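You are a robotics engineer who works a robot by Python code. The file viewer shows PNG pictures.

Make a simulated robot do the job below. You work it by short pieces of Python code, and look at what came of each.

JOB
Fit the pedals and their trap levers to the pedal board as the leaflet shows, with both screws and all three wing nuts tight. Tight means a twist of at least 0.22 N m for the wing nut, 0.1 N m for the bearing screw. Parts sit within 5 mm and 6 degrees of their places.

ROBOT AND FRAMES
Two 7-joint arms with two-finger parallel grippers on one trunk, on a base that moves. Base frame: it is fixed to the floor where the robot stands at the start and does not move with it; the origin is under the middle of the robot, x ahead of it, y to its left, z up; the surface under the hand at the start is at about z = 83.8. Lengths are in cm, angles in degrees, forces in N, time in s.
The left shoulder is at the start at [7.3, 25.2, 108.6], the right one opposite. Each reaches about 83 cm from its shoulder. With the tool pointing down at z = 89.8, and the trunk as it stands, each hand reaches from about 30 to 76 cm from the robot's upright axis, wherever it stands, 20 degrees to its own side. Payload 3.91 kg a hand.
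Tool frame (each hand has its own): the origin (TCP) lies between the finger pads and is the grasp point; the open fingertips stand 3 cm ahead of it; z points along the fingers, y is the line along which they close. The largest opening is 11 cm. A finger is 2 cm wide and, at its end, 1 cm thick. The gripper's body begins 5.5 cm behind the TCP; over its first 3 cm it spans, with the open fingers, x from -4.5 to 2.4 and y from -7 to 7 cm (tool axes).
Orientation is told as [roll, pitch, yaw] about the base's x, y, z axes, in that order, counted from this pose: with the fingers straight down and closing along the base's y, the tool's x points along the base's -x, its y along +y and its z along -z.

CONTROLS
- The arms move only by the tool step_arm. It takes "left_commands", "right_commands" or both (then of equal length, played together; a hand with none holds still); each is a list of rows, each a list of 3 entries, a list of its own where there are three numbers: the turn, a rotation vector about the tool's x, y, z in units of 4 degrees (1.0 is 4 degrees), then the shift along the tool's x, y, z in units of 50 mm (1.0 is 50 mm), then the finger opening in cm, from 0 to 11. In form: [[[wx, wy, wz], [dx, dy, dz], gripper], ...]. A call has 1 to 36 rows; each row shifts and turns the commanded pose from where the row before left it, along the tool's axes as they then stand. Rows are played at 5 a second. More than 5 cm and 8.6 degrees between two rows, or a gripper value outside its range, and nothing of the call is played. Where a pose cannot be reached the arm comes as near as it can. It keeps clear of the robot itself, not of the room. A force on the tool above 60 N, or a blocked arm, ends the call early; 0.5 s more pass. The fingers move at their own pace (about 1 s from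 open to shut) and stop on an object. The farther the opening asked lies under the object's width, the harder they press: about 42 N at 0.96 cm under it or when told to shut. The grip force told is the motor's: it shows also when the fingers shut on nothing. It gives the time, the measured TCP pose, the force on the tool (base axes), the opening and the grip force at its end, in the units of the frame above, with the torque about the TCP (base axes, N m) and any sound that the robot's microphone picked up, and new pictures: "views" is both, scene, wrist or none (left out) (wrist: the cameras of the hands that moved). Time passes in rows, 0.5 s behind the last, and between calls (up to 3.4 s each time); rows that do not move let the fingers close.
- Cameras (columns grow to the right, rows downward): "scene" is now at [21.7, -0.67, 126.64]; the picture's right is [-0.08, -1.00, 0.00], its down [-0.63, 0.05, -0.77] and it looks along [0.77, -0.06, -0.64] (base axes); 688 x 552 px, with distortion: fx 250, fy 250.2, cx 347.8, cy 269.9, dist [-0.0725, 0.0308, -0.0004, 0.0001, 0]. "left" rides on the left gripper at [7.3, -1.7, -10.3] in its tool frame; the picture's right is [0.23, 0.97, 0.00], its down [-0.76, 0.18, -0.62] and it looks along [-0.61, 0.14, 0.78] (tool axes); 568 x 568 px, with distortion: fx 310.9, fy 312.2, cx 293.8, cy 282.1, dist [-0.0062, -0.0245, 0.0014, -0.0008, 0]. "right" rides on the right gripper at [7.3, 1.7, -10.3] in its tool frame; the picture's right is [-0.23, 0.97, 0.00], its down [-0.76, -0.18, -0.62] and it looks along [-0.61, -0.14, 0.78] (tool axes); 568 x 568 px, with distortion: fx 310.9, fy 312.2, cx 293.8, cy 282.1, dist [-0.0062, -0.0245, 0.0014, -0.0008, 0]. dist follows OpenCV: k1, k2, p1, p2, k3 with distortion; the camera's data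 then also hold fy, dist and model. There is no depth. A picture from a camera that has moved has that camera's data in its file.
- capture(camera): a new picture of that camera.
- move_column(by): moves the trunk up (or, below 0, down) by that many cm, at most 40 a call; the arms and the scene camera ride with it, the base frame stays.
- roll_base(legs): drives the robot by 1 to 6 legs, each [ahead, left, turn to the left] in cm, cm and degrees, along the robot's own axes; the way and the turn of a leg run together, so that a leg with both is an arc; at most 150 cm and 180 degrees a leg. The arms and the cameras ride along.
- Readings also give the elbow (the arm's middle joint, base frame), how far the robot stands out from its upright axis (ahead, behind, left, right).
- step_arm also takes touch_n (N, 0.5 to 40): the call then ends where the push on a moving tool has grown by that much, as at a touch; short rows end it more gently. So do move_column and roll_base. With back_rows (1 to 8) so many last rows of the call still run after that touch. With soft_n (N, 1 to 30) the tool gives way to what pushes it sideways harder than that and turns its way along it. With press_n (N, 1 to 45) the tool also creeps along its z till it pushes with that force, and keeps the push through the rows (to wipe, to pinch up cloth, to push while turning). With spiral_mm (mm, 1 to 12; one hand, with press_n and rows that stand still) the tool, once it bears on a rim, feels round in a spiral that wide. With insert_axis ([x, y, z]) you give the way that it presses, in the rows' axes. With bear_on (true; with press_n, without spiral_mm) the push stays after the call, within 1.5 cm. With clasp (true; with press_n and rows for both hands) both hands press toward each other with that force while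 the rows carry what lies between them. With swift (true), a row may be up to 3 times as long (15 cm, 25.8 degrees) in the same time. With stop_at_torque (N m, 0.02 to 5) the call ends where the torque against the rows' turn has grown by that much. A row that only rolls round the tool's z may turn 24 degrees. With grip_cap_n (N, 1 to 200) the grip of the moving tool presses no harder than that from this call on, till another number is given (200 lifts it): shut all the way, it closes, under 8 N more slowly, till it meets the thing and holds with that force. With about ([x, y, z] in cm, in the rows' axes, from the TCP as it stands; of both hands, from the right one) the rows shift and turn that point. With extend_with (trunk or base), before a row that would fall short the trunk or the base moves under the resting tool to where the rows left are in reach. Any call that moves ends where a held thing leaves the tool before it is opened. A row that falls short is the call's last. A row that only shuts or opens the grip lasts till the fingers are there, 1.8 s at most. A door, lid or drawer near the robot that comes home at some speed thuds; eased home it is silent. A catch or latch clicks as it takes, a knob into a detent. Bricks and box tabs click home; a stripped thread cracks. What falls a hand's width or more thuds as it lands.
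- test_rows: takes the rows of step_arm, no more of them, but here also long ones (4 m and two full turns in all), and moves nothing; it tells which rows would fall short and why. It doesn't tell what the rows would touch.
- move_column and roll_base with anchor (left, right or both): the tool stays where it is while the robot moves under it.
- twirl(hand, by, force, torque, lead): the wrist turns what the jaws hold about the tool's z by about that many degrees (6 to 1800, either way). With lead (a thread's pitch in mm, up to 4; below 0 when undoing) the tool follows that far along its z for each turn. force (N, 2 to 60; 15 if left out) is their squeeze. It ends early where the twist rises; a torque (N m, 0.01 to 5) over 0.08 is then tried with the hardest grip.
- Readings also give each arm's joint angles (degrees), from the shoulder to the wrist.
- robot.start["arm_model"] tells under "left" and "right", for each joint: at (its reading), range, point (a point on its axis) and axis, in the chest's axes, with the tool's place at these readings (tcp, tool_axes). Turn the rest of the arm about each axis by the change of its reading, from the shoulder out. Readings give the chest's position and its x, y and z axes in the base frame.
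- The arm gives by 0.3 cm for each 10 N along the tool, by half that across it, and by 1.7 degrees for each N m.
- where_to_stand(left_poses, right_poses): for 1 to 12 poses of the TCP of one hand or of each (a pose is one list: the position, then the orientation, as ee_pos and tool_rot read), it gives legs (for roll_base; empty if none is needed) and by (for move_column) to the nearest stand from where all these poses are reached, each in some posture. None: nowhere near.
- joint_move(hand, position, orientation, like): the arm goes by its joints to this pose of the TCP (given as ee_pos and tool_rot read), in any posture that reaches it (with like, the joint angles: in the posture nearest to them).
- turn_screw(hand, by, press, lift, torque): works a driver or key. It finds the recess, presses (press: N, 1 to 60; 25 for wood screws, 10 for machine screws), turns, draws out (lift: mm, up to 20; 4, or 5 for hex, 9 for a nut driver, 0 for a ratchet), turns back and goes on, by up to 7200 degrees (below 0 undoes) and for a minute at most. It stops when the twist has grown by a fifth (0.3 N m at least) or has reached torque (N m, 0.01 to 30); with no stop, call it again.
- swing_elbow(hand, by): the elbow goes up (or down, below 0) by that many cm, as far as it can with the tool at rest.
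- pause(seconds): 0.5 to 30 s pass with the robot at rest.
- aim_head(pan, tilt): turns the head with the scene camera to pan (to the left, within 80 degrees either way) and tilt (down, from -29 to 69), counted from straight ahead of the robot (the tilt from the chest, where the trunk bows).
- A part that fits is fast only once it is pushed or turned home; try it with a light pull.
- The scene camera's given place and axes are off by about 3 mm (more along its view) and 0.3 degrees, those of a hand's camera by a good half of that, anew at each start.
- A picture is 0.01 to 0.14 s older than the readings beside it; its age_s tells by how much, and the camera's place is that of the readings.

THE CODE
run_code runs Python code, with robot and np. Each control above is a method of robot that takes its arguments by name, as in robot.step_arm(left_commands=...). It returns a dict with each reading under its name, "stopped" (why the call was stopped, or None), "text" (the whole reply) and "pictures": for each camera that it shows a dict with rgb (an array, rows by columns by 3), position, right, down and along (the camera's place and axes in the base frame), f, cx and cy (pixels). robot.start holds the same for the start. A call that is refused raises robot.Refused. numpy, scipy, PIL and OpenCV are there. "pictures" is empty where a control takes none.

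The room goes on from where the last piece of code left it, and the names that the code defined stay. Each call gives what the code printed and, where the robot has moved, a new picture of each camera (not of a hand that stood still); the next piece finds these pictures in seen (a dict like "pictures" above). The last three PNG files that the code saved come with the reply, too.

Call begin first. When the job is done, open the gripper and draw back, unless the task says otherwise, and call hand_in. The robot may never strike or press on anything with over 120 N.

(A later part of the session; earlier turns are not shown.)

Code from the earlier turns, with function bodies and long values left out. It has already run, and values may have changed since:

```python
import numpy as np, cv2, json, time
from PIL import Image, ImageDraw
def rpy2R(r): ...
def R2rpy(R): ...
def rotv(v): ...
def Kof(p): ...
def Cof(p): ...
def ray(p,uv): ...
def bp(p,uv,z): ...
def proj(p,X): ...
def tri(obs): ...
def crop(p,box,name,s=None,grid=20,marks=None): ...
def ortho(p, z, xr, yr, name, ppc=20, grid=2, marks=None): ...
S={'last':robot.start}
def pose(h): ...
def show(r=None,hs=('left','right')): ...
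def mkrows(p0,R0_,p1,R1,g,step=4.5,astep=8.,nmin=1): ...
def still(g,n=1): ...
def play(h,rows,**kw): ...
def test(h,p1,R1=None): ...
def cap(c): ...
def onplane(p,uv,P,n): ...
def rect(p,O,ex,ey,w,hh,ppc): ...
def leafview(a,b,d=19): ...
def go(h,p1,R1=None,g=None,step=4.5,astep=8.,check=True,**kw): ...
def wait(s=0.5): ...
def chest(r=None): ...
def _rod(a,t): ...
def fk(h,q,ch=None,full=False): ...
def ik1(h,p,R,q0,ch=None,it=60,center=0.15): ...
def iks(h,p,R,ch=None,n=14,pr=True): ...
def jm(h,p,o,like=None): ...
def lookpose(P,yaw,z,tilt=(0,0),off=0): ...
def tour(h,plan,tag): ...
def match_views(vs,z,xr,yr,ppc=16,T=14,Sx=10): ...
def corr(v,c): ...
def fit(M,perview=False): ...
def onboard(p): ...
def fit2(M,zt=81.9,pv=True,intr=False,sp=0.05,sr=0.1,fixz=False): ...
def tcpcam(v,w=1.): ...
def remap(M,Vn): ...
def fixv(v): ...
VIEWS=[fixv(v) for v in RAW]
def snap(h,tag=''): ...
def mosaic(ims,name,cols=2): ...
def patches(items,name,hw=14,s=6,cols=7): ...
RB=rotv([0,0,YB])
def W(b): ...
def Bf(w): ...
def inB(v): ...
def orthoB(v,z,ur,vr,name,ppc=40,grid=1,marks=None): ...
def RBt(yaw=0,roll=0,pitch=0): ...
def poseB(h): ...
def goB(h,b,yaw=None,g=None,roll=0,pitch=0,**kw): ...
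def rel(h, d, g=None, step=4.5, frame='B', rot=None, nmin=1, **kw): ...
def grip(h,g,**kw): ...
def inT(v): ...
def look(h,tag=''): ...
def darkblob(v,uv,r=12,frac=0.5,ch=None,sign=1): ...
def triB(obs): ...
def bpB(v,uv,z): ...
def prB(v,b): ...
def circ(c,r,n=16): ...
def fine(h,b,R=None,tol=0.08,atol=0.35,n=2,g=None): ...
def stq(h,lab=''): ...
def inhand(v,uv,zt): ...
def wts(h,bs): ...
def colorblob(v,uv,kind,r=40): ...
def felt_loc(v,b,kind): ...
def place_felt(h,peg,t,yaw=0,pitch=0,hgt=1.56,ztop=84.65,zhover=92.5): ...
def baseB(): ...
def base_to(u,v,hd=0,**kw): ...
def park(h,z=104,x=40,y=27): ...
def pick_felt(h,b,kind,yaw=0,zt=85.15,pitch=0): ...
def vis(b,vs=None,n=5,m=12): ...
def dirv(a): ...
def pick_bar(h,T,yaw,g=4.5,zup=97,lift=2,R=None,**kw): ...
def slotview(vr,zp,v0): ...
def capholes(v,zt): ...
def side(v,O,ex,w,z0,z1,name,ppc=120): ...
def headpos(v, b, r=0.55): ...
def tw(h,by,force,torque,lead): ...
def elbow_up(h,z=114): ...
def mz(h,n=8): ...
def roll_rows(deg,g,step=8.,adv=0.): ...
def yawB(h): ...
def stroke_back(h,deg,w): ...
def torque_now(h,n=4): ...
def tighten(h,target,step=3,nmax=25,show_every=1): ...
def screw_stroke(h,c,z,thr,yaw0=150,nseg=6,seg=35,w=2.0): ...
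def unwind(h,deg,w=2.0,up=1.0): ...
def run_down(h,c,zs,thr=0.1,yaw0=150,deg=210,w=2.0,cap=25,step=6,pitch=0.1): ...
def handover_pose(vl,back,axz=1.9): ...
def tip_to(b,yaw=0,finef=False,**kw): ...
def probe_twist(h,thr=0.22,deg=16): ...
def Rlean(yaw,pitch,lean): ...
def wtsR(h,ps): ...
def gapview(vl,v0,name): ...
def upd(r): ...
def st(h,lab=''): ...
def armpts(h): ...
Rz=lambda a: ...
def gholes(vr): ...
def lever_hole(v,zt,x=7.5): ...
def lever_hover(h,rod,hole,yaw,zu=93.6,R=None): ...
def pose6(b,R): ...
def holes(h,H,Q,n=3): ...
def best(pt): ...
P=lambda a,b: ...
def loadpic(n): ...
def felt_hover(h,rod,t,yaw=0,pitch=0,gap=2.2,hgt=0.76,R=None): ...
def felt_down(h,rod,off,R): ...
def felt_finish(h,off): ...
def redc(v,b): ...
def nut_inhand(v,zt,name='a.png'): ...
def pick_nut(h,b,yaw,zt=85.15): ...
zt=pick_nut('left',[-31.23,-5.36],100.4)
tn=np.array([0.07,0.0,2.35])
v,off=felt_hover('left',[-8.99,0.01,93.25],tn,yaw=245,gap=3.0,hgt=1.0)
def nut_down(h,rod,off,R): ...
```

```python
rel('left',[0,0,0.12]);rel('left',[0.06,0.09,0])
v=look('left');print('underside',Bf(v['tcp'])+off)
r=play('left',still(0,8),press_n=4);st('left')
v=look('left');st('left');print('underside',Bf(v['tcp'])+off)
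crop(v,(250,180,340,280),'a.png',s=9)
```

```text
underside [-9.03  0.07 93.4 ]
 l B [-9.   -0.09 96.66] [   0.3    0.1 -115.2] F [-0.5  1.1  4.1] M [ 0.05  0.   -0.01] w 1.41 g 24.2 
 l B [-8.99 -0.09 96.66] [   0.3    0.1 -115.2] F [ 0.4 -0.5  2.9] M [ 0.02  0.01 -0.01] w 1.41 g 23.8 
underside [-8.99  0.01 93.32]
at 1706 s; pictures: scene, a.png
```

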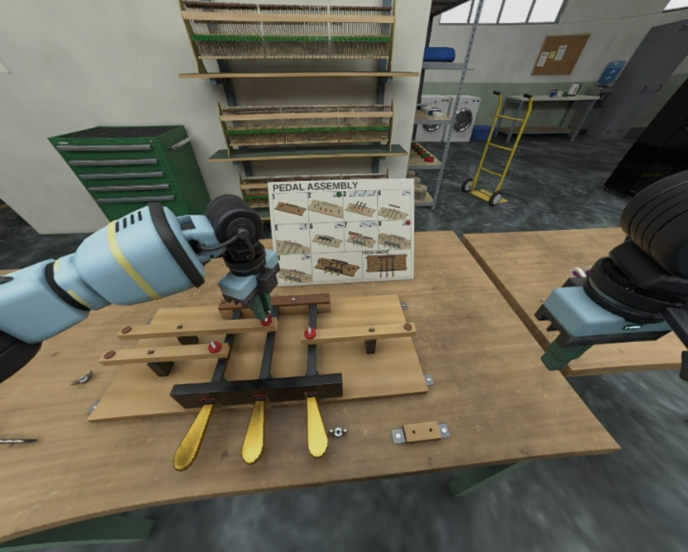

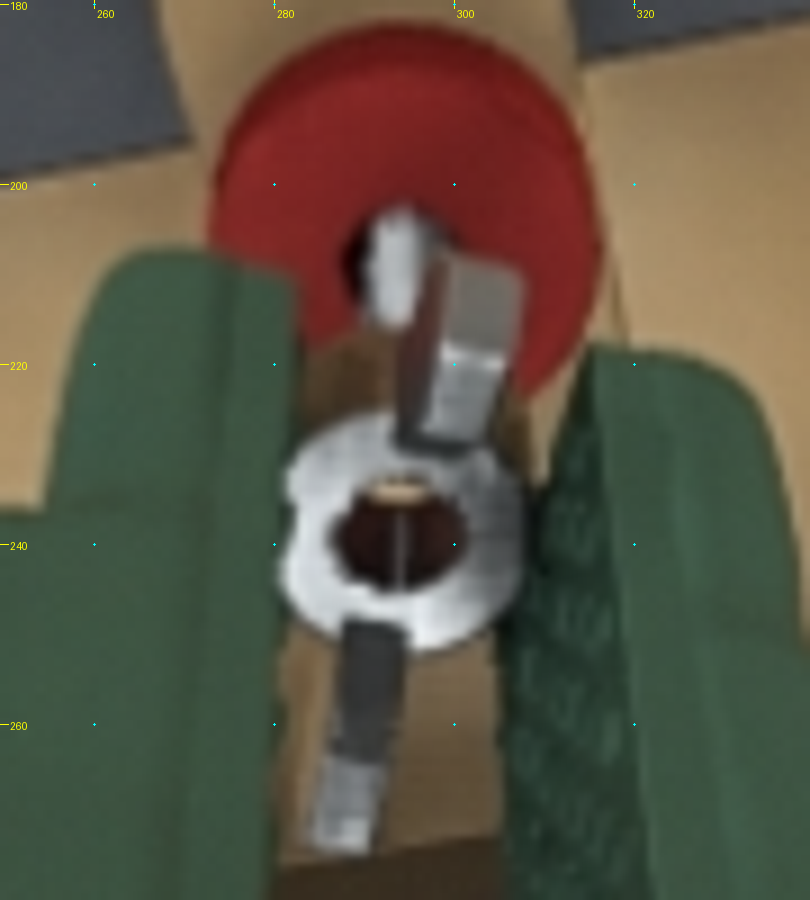

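```python
for k in range(3):
    r=play('left',roll_rows(95,0,step=5),press_n=5,stop_at_torque=0.12);st('left')
    v=look('left');print('   underside',Bf(v['tcp']+v['R']@[0.07,0,3.35]), [l for l in r['text'].split('\n') if not l.startswith(('time_s','left_','right_','trunk','robot x','stands','chest','head'))])
    crop(v,(250,180,340,280),'abc'[k]+'.png',s=6)
    if r['stopped']:break
```

```text
l B [-8.91  0.01 95.17] [ -0.2   0.4 149.8] F [ 2.6 -0.2  4.8] M [-0.02 -0.03  0.02] w 1.41 g 24.9 
   underside [-8.88 -0.06 91.83] ["left joints allow a turn about the tool's z of: [200.0, -140.0]", 'stops so far: 1']
 l B [-8.94 -0.   95.12] [-0.2  0.  54.7] F [0.3 0.9 3.9] M [0.02 0.03 0.06] w 1.4 g 24.2 
   underside [-8.99 -0.09 91.76] ["left joints allow a turn about the tool's z of: [100.0, -240.0]", 'stops so far: 1']
 l B [-8.99 -0.09 95.13] [  0.2   0.1 -40.2] F [0.5 1.2 5.6] M [ 0.07 -0.05  0.05] w 1.4 g 24.5 
   underside [-9.1   0.02 91.84] ["left joints allow a turn about the tool's z of: [10.0, -330.0]", 'stops so far: 1']
at 1720 s; pictures: scene, left, a.png, b.png, c.png
```

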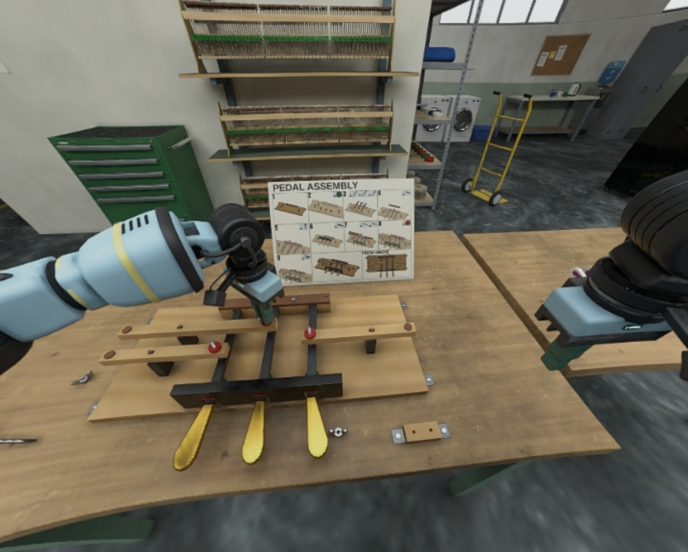

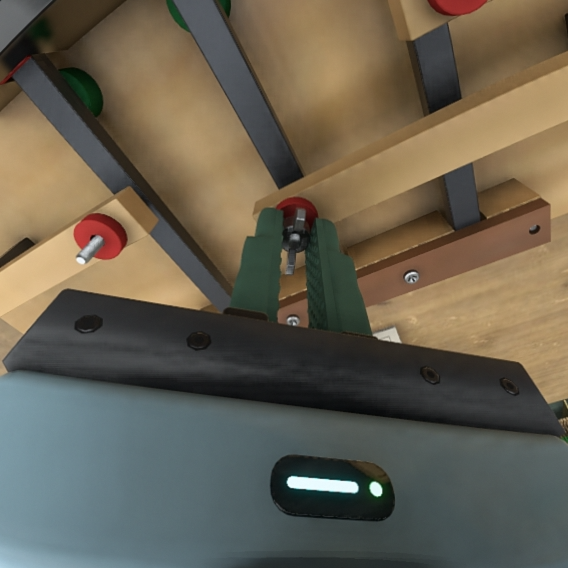

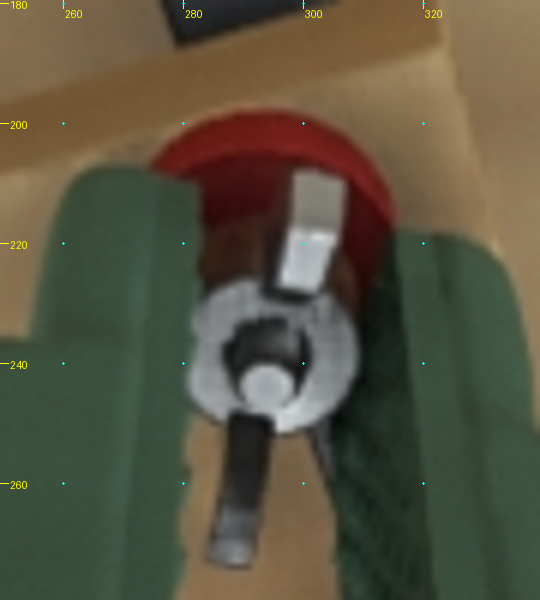

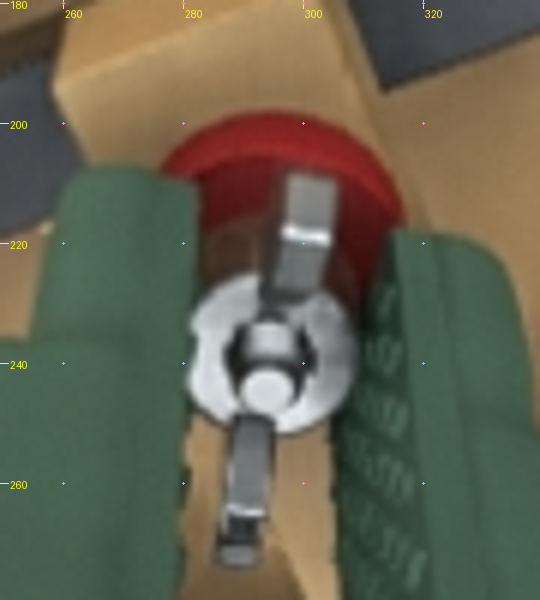

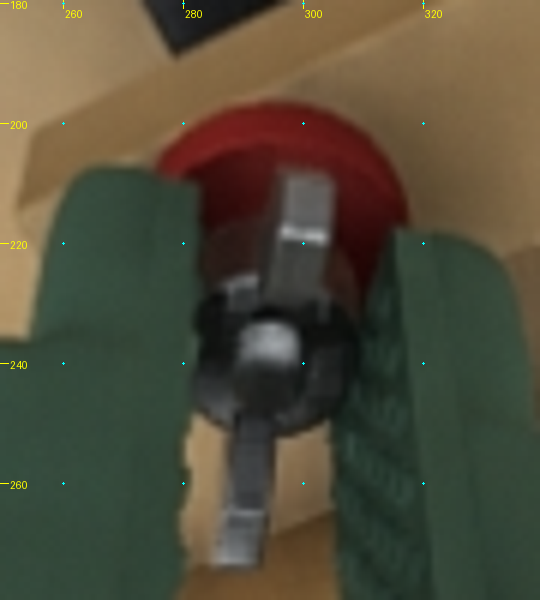

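```python
z0=poseB('left')[0][2]
r=rel('left',[0,0,0.35],step=0.05,touch_n=9);st('left','pull')
play('left',still(0,4));st('left','held');print(S['last']['left_mean force'])
v=look('left');print(Bf(v['tcp']))
rel('left',[0,0,-0.12],step=0.05);play('left',still(0,4));st('left');print(S['last']['left_mean force'])
v=look('left');nut_inhand(v,2.35)
```

```text
pull l B [-8.99 -0.12 95.14] [  0.1   0.  -40.2] F [ 0.4  0.1 -2. ] M [ 0.03 -0.01  0.02] w 1.4 g 24.6 
held l B [-8.99 -0.11 95.15] [  0.1   0.  -40.4] F [-1.6  0.9 -3.4] M [ 0.02 -0.02  0.  ] w 1.4 g 24.2 
[-0.42, 0.41, -2.51]
[-9.05 -0.04 95.21]
 l B [-8.96 -0.1  95.13] [  0.1  -0.1 -40.3] F [ 0.6 -0.1 -0.4] M [-0.02  0.01 -0.06] w 1.4 g 24.5 
[0.11, -0.11, -0.87]
at 1726 s; pictures: scene, a.png
```

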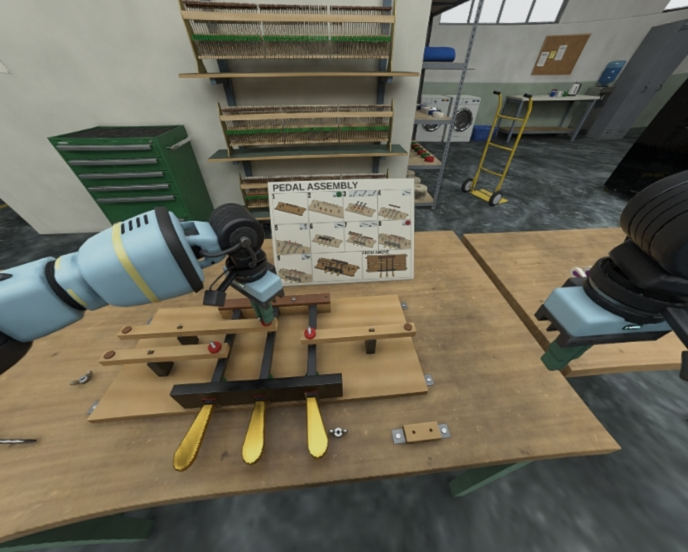

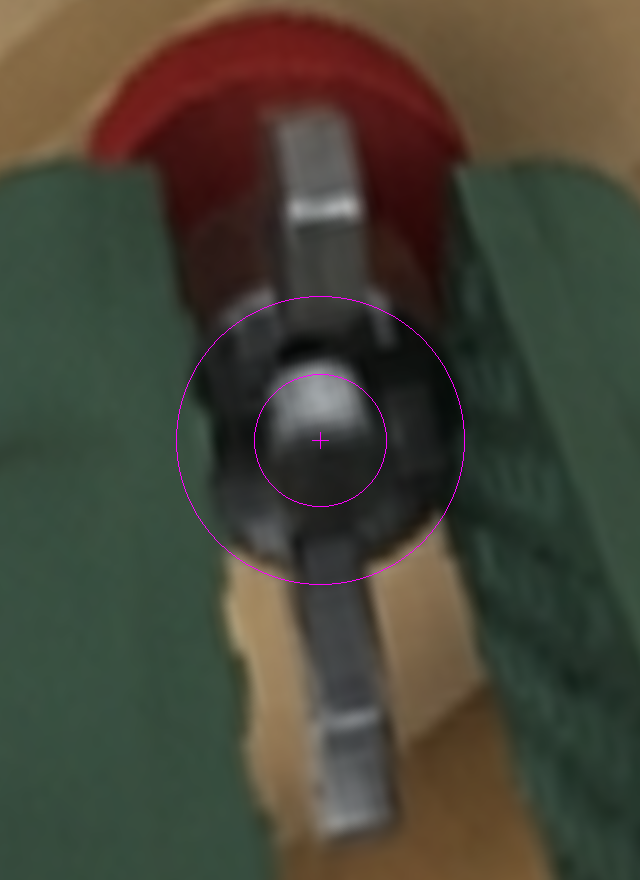

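```python
def yawU(h,ref=90):  # yaw unwrapped into ref-180..ref+180
    return (yawB(h)-ref+180)%360-180+ref
def nut_stroke(h,c,z,y0,deg=180,thr=0.13,cap=25,step=7.5,ref=110):
    grip(h,4.8)
    back=y0-yawU(h,ref)
    rel(h,[0,0,0.1])
    if abs(back)>2: play(h,roll_rows(-back,4.8,step=15))
    elbow_up(h,112)
    v=fine(h,[c[0],c[1],z],RBt(y0),tol=0.08,n=3)
    I=nut_inhand(v,2.35,None)
    grip(h,0,grip_cap_n=cap);ya=yawU(h,ref);w0=S['last'][h+'_grip_width'];F0=RB.T@S['last'][h+'_force']
    r=play(h,roll_rows(deg,0,step=step,adv=0.1*deg/360),stop_at_torque=thr)
    print('z %.2f'%Bf(v['tcp'])[2],'from %.0f turned %.0f'%(ya,ya-yawU(h,ref)),'w',w0,r[h+'_grip_width'],'F0',np.round(F0,1),'F',np.round(RB.T@r[h+'_force'],1),'Mz',r[h+'_moment'][2],'elbow',r[h+'_elbow'][2])
    return r,I
def strip(Is,name='a.png',sc=0.4):
    w,hh=int(640*sc),int(880*sc);n=min(len(Is),5);M=Image.new('RGB',(w*n,hh*((len(Is)+4)//5)))
    for i,I in enumerate(Is): M.paste(I.resize((w,hh)),(w*(i%5),hh*(i//5)))
    M.save(name)
cM=[-8.98,0.0];Is=[]
r,I=nut_stroke('left',cM,95.15,143,deg=113);Is.append(I)
z=95.1
for k in range(3):
    if r['stopped']:break
    r,I=nut_stroke('left',cM,z,210);Is.append(I);z-=0.05
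strip(Is,sc=0.5)
```

```text
z 95.20 from 143 turned 113 w 1.4 1.4 F0 [0.4 0.  0.2] F [ 3.5  0.6 -0.3] Mz 0.03 elbow 113.24
z 95.09 from 210 turned 180 w 1.38 1.38 F0 [ 0.4 -0.2 -0.7] F [4.5 0.2 0.7] Mz 0.05 elbow 113.22
z 95.07 from 210 turned 180 w 1.39 1.39 F0 [ 0.2 -0.6 -0.7] F [1.5 0.5 0.4] Mz 0.0 elbow 112.96
z 95.03 from 210 turned 180 w 1.42 1.41 F0 [-0.1 -1.1  0.7] F [-2.  -0.2  0.6] Mz -0.02 elbow 113.23
at 1782 s; pictures: scene, left, a.png
```

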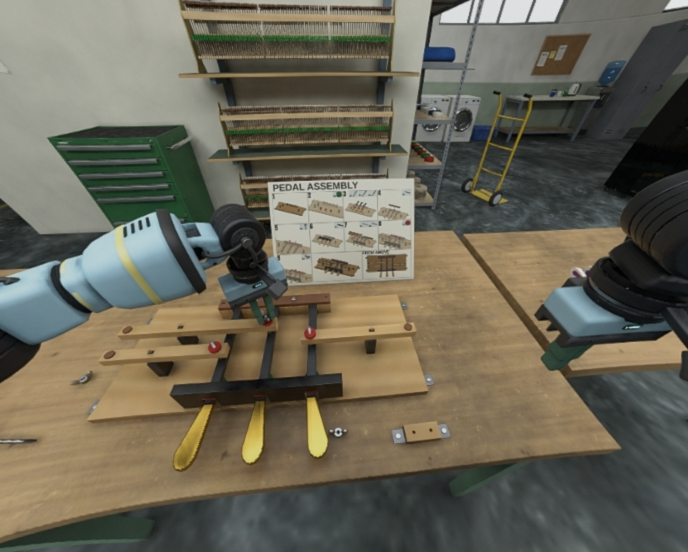

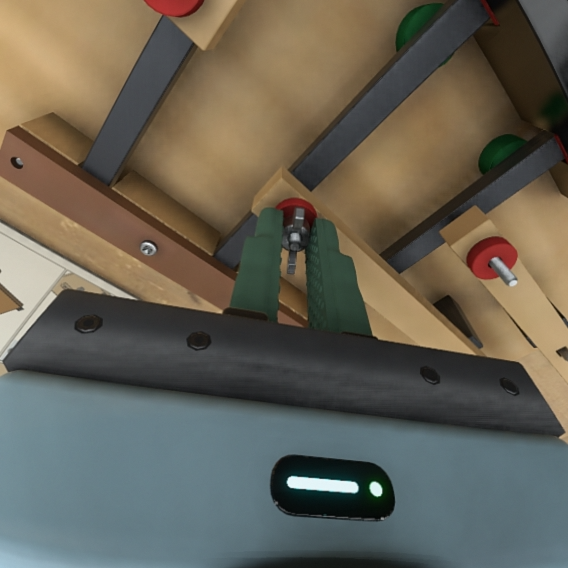

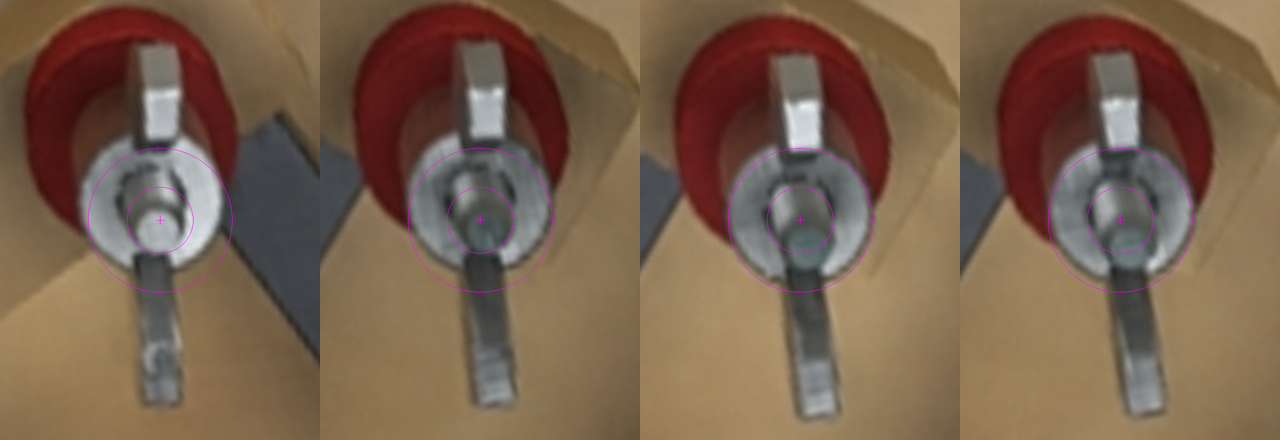

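```python
Is=[];y0=215
for k in range(8):
    r,I=nut_stroke('left',cM,max(z,94.7),y0);Is.append(I);z-=0.05;y0+=1.2
    if r['stopped']:break
strip(Is,sc=0.4)
```

```text
z 94.96 from 215 turned 180 w 1.4 1.4 F0 [ 0.5 -0.7 -0.1] F [-2.5  0.3  0.6] Mz 0.05 elbow 112.74
z 94.92 from 216 turned 180 w 1.41 1.41 F0 [-0.4  1.2  0.3] F [-0.9  0.7 -0.7] Mz 0.05 elbow 113.12
z 94.84 from 218 turned 180 w 1.39 1.32 F0 [ 0.1 -1.8  0.5] F [ 2.5 -0.9  1. ] Mz 0.07 elbow 113.06
STOP stopped in row 5 (left hand): the torque grew by the amount asked; the commanded pose is now the measured one
z 94.73 from 219 turned 28 w 1.33 1.32 F0 [ 1.2 -1.2  0.5] F [ 1.1  0.3 -0.5] Mz -0.02 elbow 111.38
at 1837 s; pictures: scene, left, a.png
```

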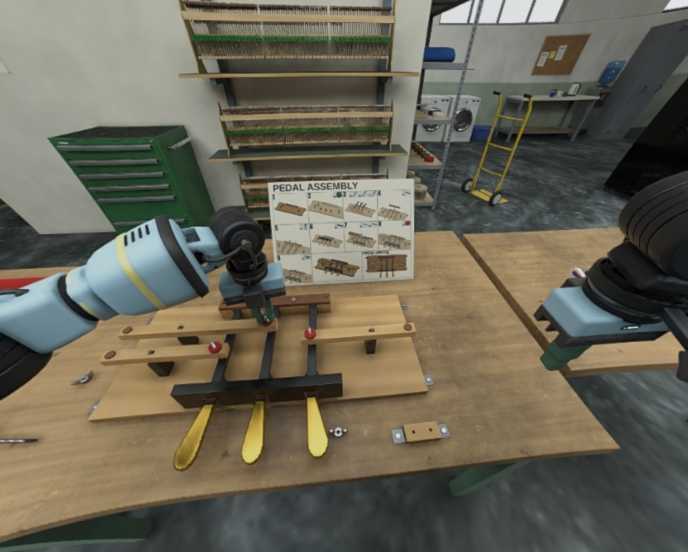

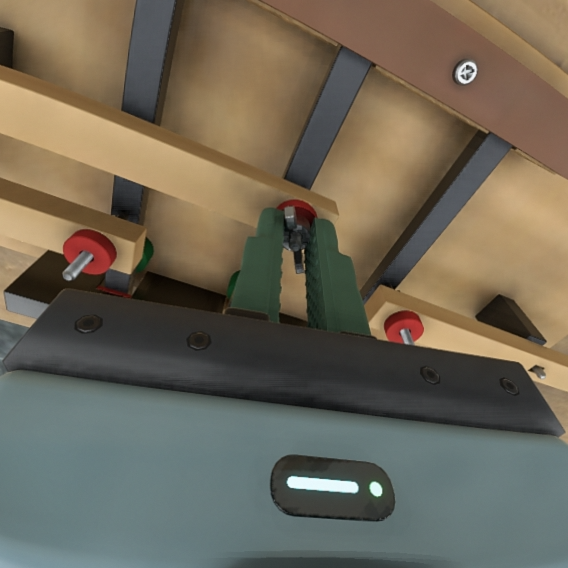

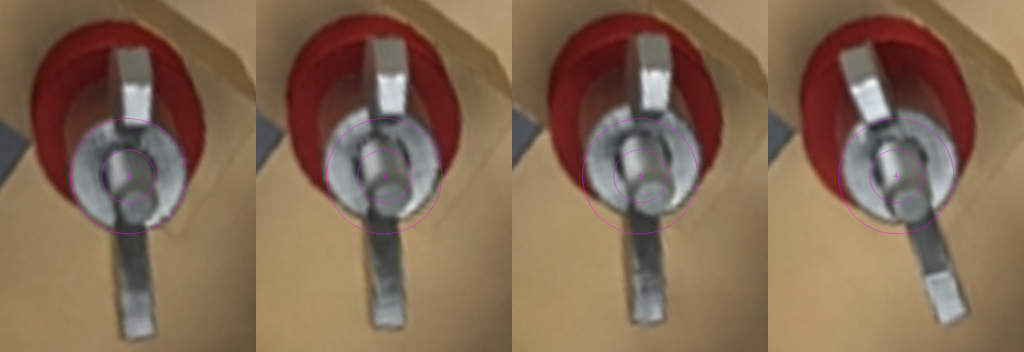

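```python
def tighten(h,target=0.32,maxdeg=120,dstep=5,ref=110):
    grip(h,0,grip_cap_n=200);play(h,still(0,3));y0=yawU(h,ref);st(h,'gripped')
    out=[]
    for k in range(int(maxdeg/dstep)):
        r=play(h,roll_rows(dstep,0,step=dstep/3),stop_at_torque=0.3)
        m=r[h+'_moment'][2];out.append((round(y0-yawU(h,ref)),m,r[h+'_grip_width'],r[h+'_force'][2]))
        if m>=target or r['stopped']:break
    print(out);st(h)
    v=look(h);st(h);nut_inhand(v,2.35)
tighten('left',maxdeg=60)
```

```text
gripped l B [-9.14  0.03 94.74] [   0.1    0.4 -169.1] F [-0.5  0.1 -0.7] M [0.01 0.   0.04] w 1.29 g 41.5 
[(5, 0.15, 1.29, 0.1), (10, 0.14, 1.29, -0.6), (15, 0.13, 1.29, -0.6), (20, 0.18, 1.29, 0.4), (25, 0.13, 1.29, 0.4), (30, 0.15, 1.29, 0.2), (35, 0.11, 1.29, -0.4), (40, 0.19, 1.29, -0.7), (45, 0.18, 1.29, 0.2), (50, 0.2, 1.29, -0.1), (55, 0.19, 1.29, 1.0), (60, 0.16, 1.29, -0.4)]
 l B [-9.   -0.03 94.76] [ -0.2   0.2 131.3] F [ 3.2  0.6 -0.4] M [0.04 0.03 0.16] w 1.29 g 42.2 
 l B [-9.   -0.02 94.76] [ -0.3   0.4 131. ] F [3.7 1.2 0.3] M [-0.01  0.01  0.08] w 1.29 g 42.1
at 1849 s; pictures: scene, left, a.png
```

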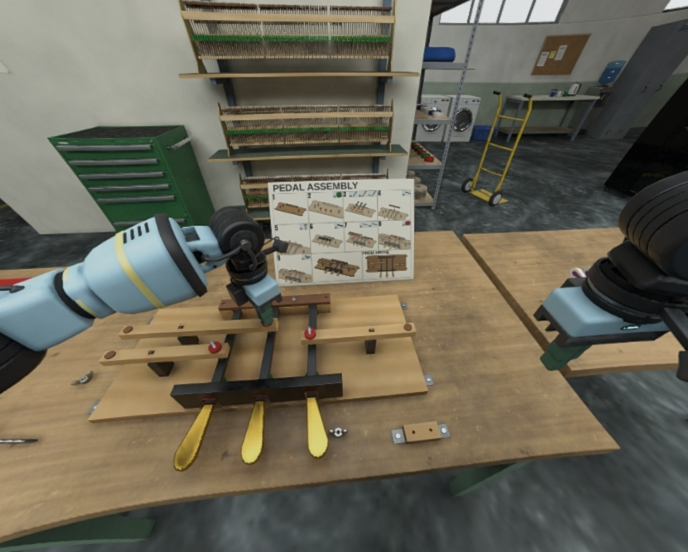

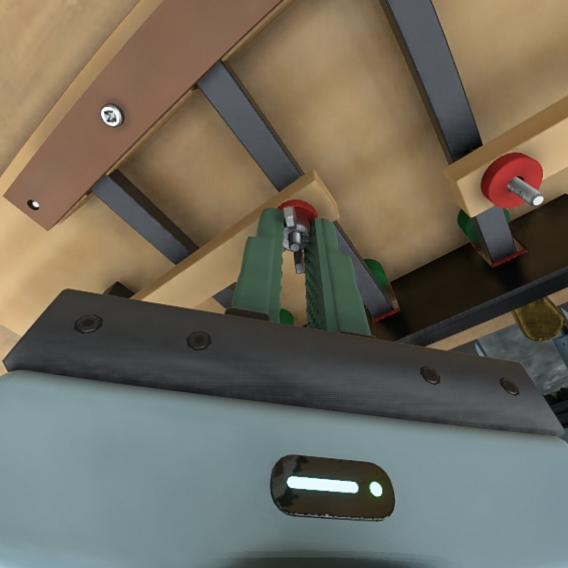

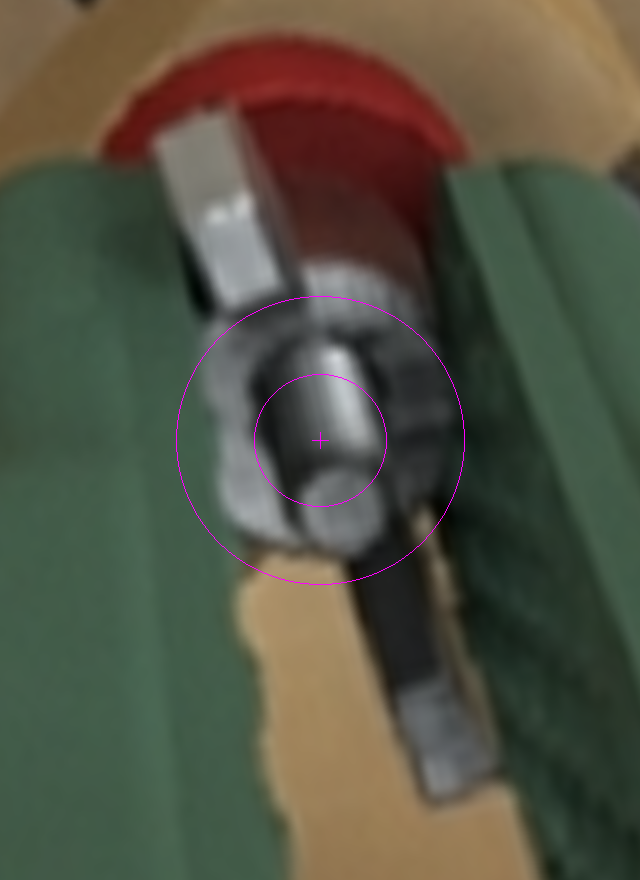

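```python
tighten('left',maxdeg=140,target=0.33,ref=90)
```

```text
gripped l B [-9.   -0.03 94.76] [ -0.3   0.4 130.9] F [3.4 1.  0.2] M [0.01 0.03 0.07] w 1.29 g 41.8 
[(5, 0.23, 1.29, -0.7), (10, 0.19, 1.29, -0.4), (14, 0.22, 1.29, 1.2), (20, 0.21, 1.29, 0.3), (25, 0.3, 1.29, 0.3), (30, 0.28, 1.29, 0.1), (35, 0.28, 1.29, 0.4), (40, 0.31, 1.29, 0.2), (45, 0.23, 1.3, 0.3), (50, 0.29, 1.3, -0.1), (55, 0.3, 1.3, 0.1), (60, 0.31, 1.3, 0.5), (65, 0.3, 1.3, 1.0), (70, 0.33, 1.3, -0.1)]
 l B [-9.   -0.01 94.79] [-0.5  0.1 61.4] F [ 3.7  0.1 -0.1] M [ 0.   -0.13  0.33] w 1.3 g 41.4 
 l B [-9.   -0.01 94.79] [-0.5  0.  61. ] F [ 3.2 -1.1 -0.2] M [-0.03 -0.01  0.15] w 1.3 g 42.2
at 1863 s; pictures: scene, left, a.png
```

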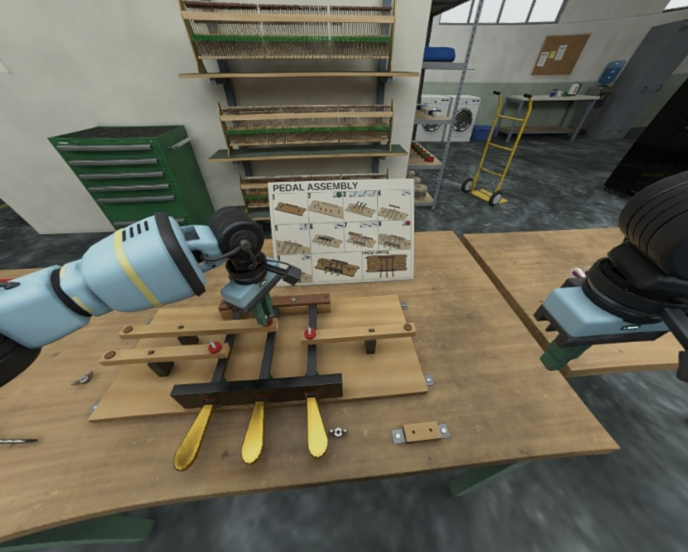

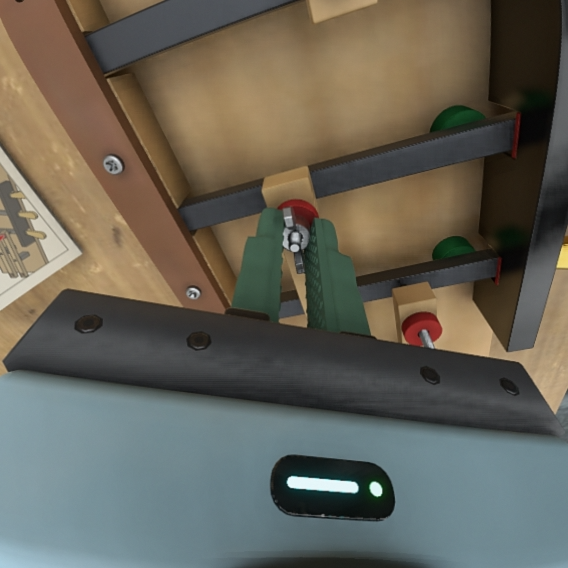

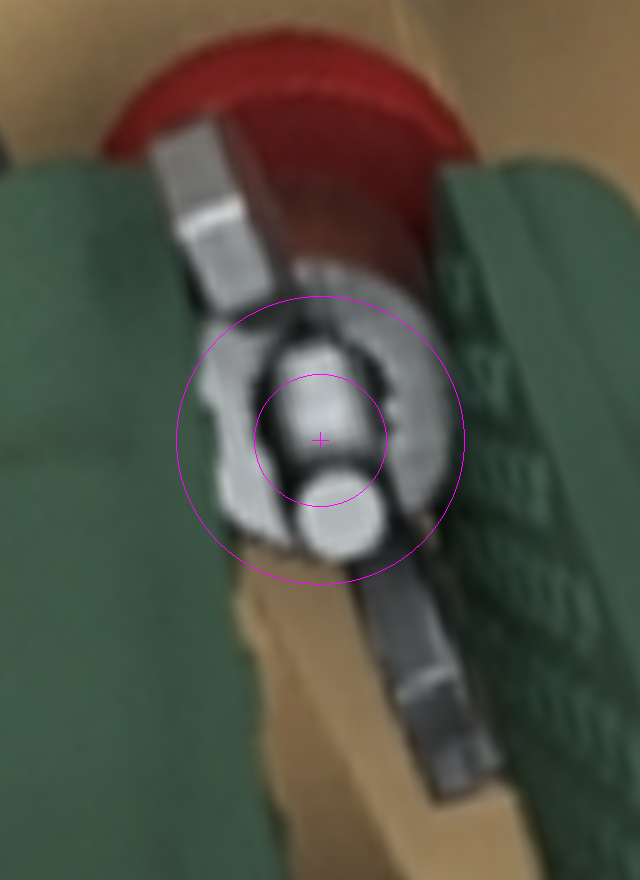

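```python
out=[]
for k in range(4):
    r=play('left',roll_rows(5,0,step=5/3),stop_at_torque=0.35);out.append(r['left_moment'][2])
    if r['stopped']:break
print(out);st('left')
wait(0.5);grip('left',4.8);rel('left',[0,0,7],step=1.5)
v=look('left');crop(v,(230,110,360,240),'a.png',s=7)
goB('left',[-27,-8,102],90,g=3.0)
goB('left',[-30.8,-8,93],90,step=2.5)
v=look('left');orthoB(v,82.85,(-32.5,-26.5),(-17.5,-10.5),'b.png',ppc=130)
```

```text
[0.27, 0.36, 0.36, 0.36]
 l B [-9.   -0.03 94.79] [-0.6 -0.3 41.6] F [ 5.5  0.2 -0.4] M [ 0.01 -0.22  0.36] w 1.3 g 42.3
at 1873 s; pictures: scene, left, a.png, b.png
```

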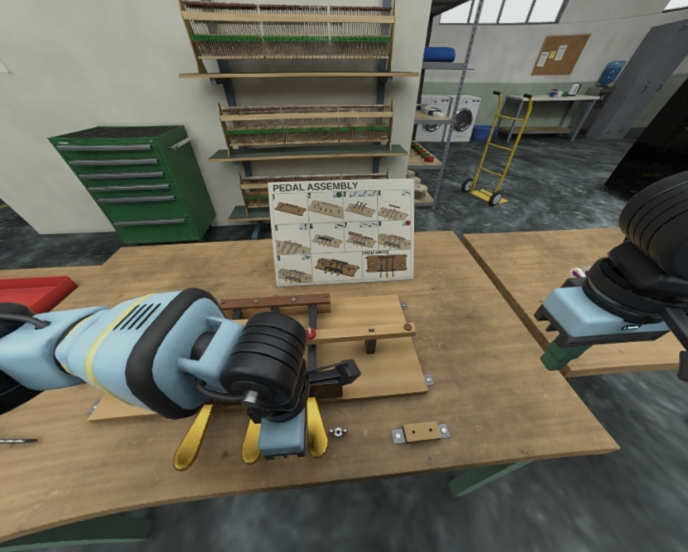

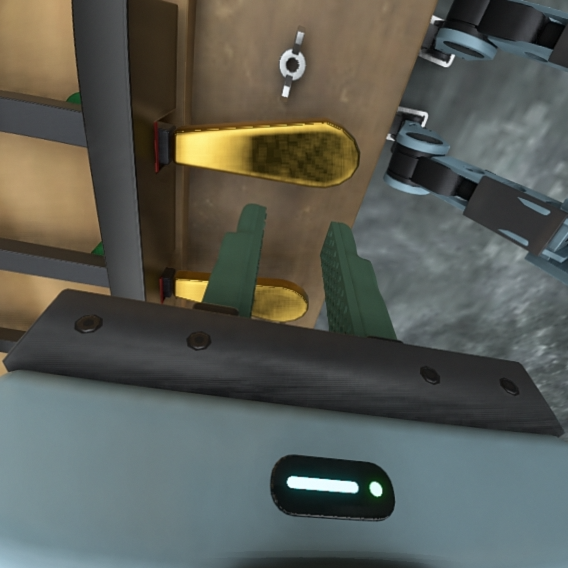

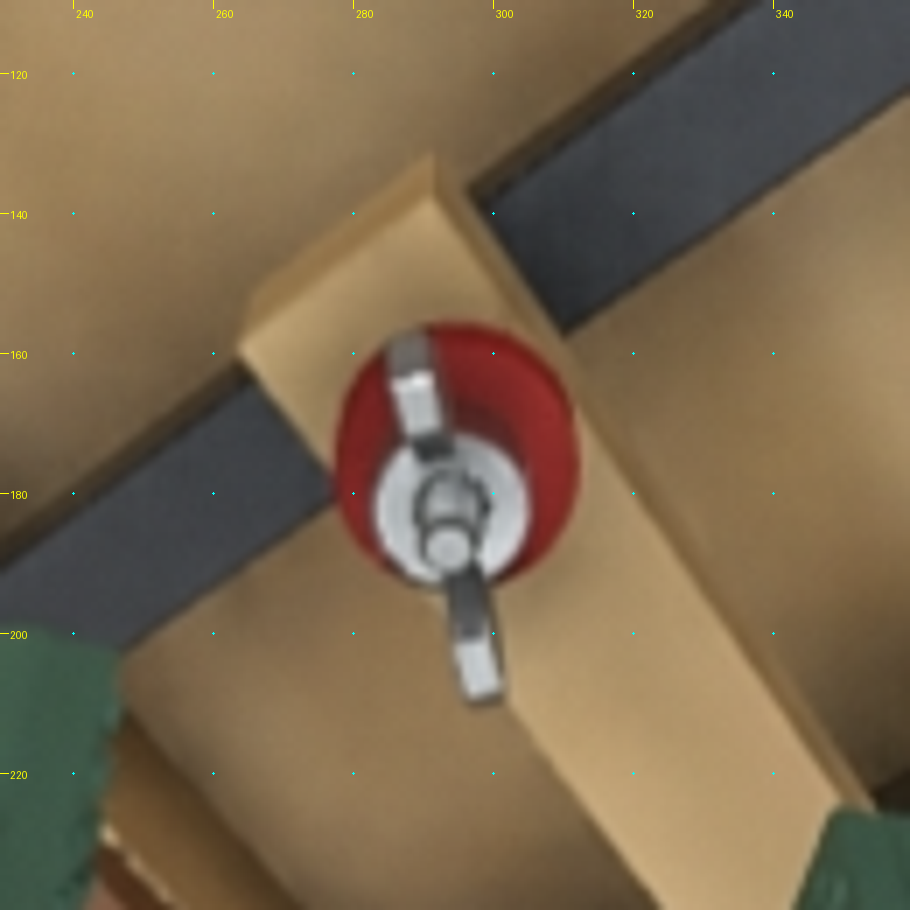

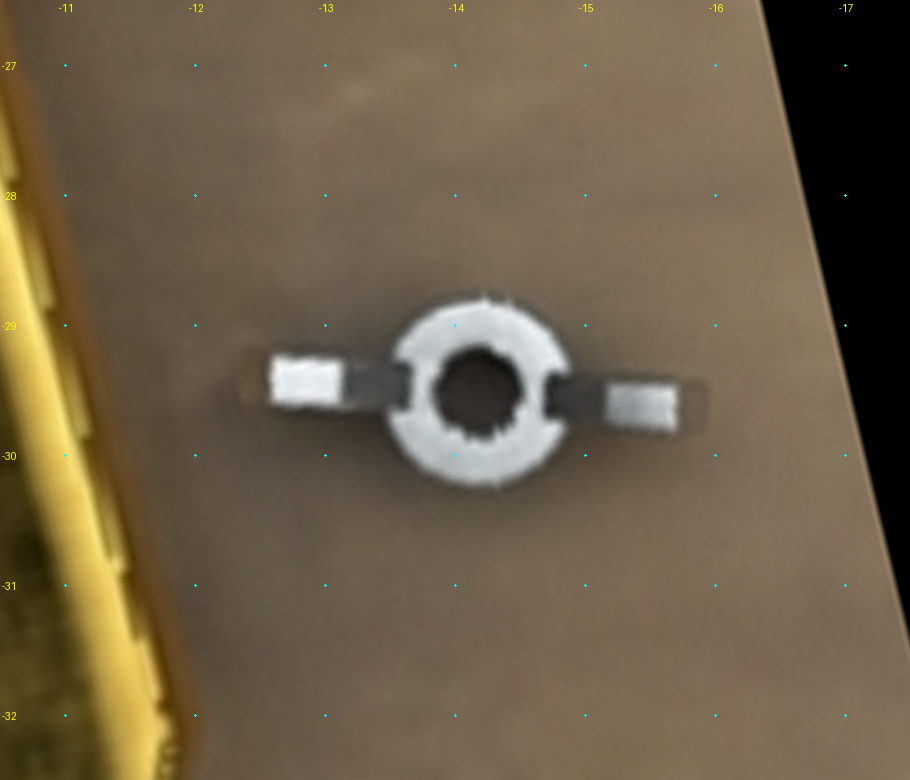

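```python
goB('left',[-28,-5,102],90)
base_to(-72,-24,0)
goB('left',[-29.5,-14.25,98],86)
goB('left',[-29.5,-14.25,91],86,step=2.5)
v=fine('left',[-29.5,-14.25,90.5],RBt(86));orthoB(v,82.85,(-32.5,-26.5),(-17.5,-10.5),'b.png',ppc=100)
r=goB('left',[-29.5,-14.25,86],86,step=0.4,touch_n=3);st('left')
v=look('left');nut_inhand(v,Bf(v['tcp'])[2]-82.85)
```

```text
base [-71.83 -23.74   0.07] None ['stops so far: 1']
 l B [-29.37 -14.27  85.97] [-0.2 -0.4 86.1] F [ 0.6 -0.7  0. ] M [0.03 0.04 0.02] w 2.97 g 0.0
at 1884 s; pictures: scene, right, left, b.png, a.png
```

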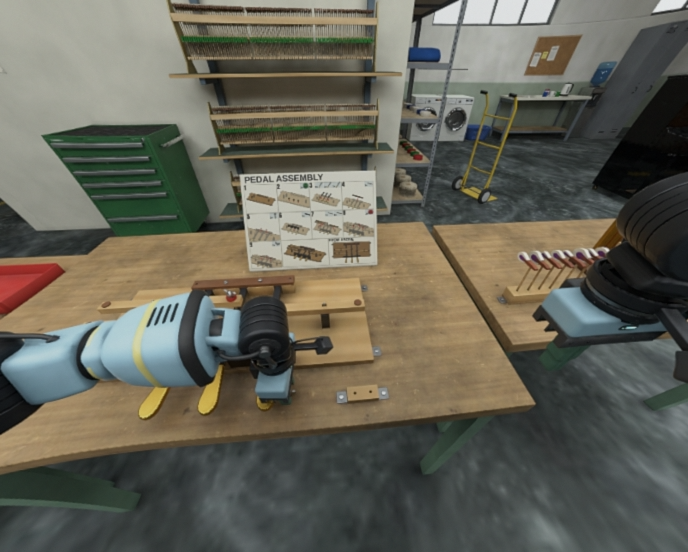

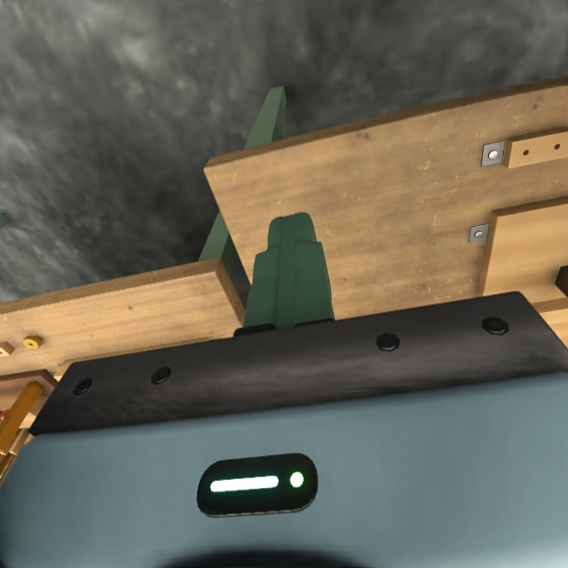

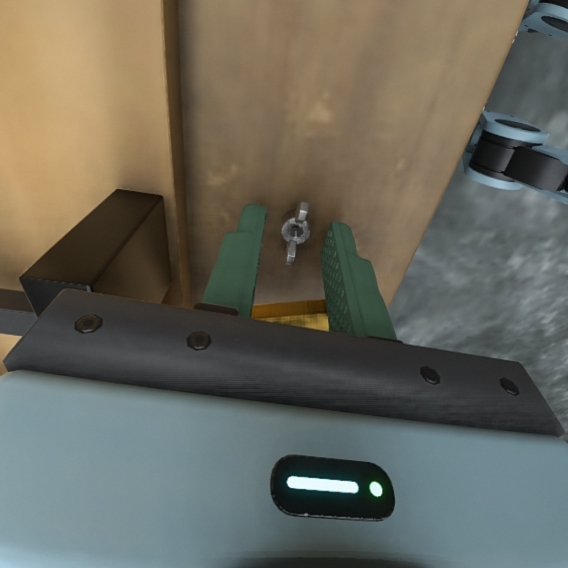

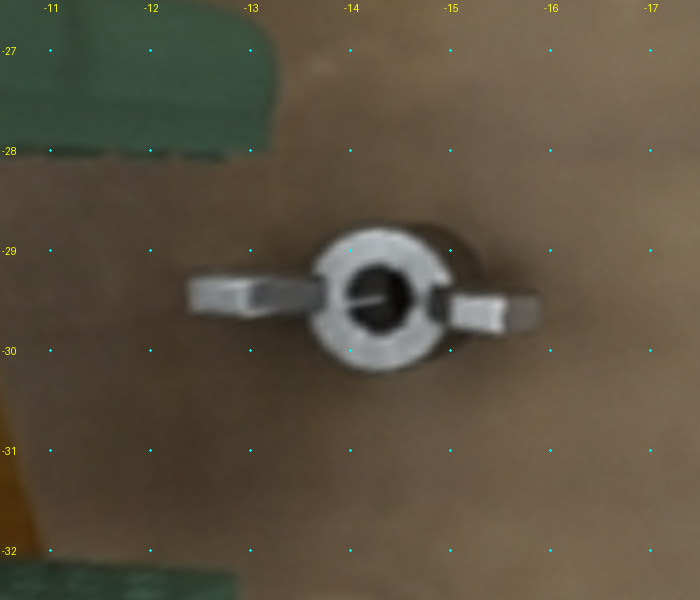

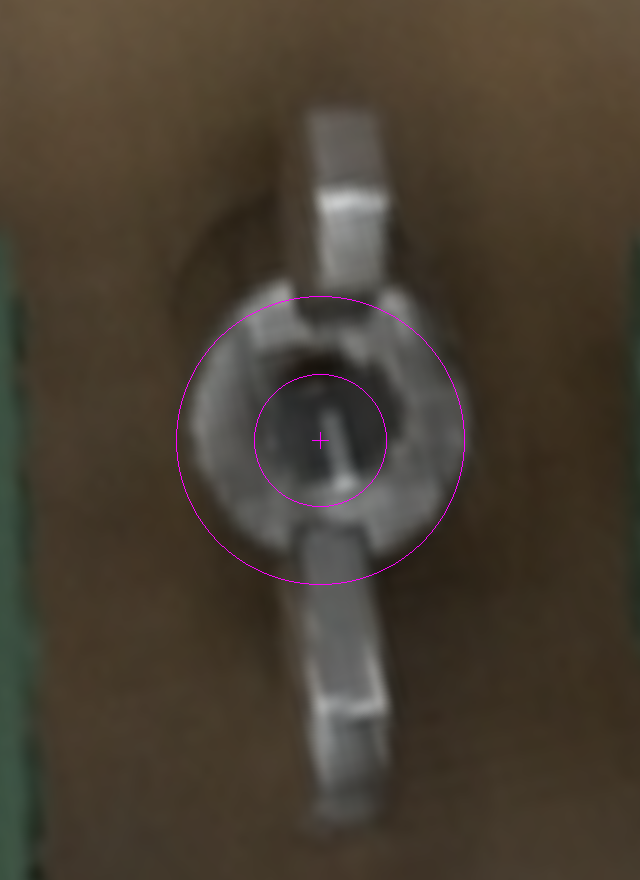

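```python
T=np.array([-29.5,-14.28,85.15])
goB('left',T+[0,0,0.1],86,step=0.4)
v=fine('left',T,RBt(86),tol=0.06,n=3);st('left')
grip('left',0,grip_cap_n=25);v=look('left');st('left');zt=Bf(v['tcp'])[2]-82.82;print(zt)
rel('left',[0,0,0.8],step=0.4);rel('left',[0,-1.5,0.3],step=0.6);rel('left',[0,0,7],step=1.5)
v=look('left');nut_inhand(v,zt,'b.png')
goB('left',[-29.5,-15,103],90,step=3)
base_to(-66,-22,0)
goB('left',[-13,-9.5,102],170);goB('left',[-13,-9.5,101],245)
print(S['last']['left_joint angles'],robot.test_rows(left_commands=roll_rows(215,0,step=10))['text'])
```

```text
l B [-29.47 -14.31  85.1 ] [-0.1  0.2 86.2] F [0.6 0.1 0.9] M [ 0.01 -0.02 -0.01] w 2.97 g 0.0 
 l B [-29.48 -14.32  85.1 ] [-0.1  0.2 86.2] F [ 0.  -0.2  0.5] M [-0.02 -0.    0.02] w 1.39 g 23.0 
2.333186550736329
base [-66.23 -21.96   0.47] None ['stops so far: 1']
[111.4, 27.8, -80.2, 90.7, -92.1, 98.7, 127.5] every row is in reach
at 1899 s; pictures: scene, right, left, b.png
```

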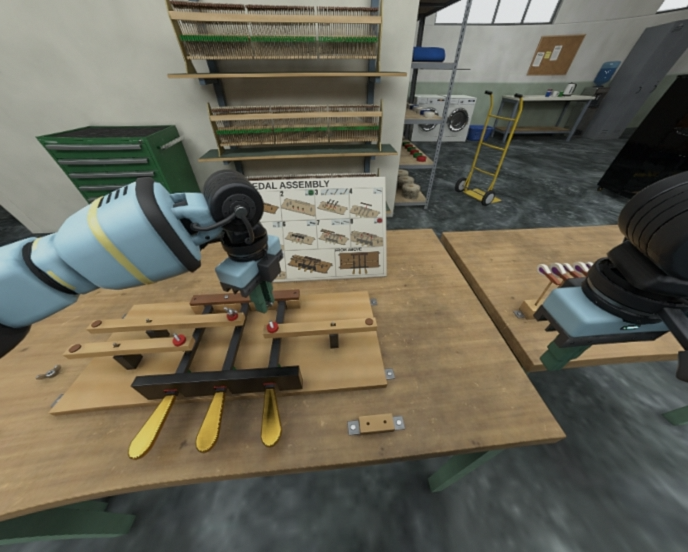

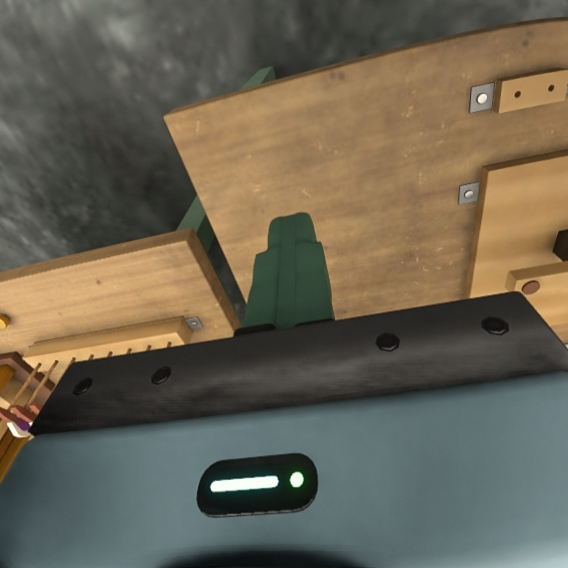

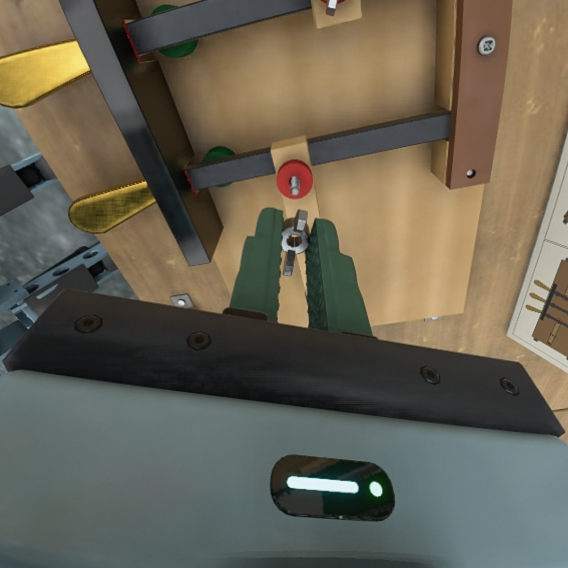

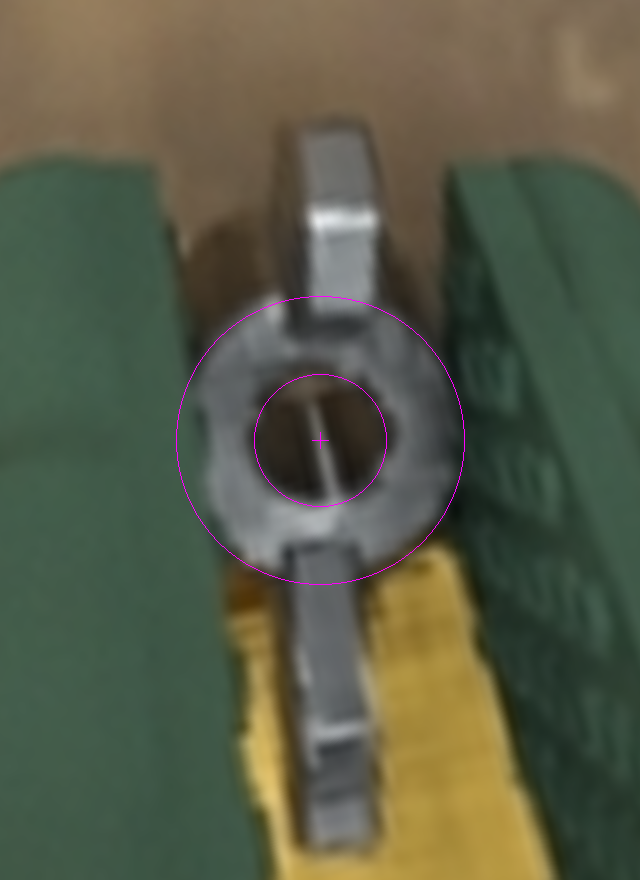

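```python
tn=np.array([0.02,0.0,2.35])
v,off=felt_hover('left',[-12.98,-9.49,93.2],tn,yaw=245,gap=3.0,hgt=1.0)
Image.open('a.png').save('b.png')
r=nut_down('left',[-12.98,-9.49],off,RBt(245))
```

```text
l B [-12.97  -9.63  99.55] [  -0.    -0.2 -115.1] F [-0.6  0.2 -0.2] M [ 0.   -0.03 -0.01] w 1.39 g 23.0 
underside [-13.01  -9.53  96.23]
underside [-12.93  -9.46  93.55]
 l B [-12.98  -9.59  95.92] [  -0.    -0.2 -115.1] F [-0.9  0.   0.7] M [-0.    0.04  0.01] w 1.39 g 23.5 
 l B [-12.98  -9.58  95.92] [  -0.    -0.2 -115.1] F [-0.9 -0.8 -0.2] M [0.03 0.01 0.02] w 1.39 g 23.2 
underside [-12.99  -9.48  92.57]
at 1913 s; pictures: scene, left, b.png, a.png
```

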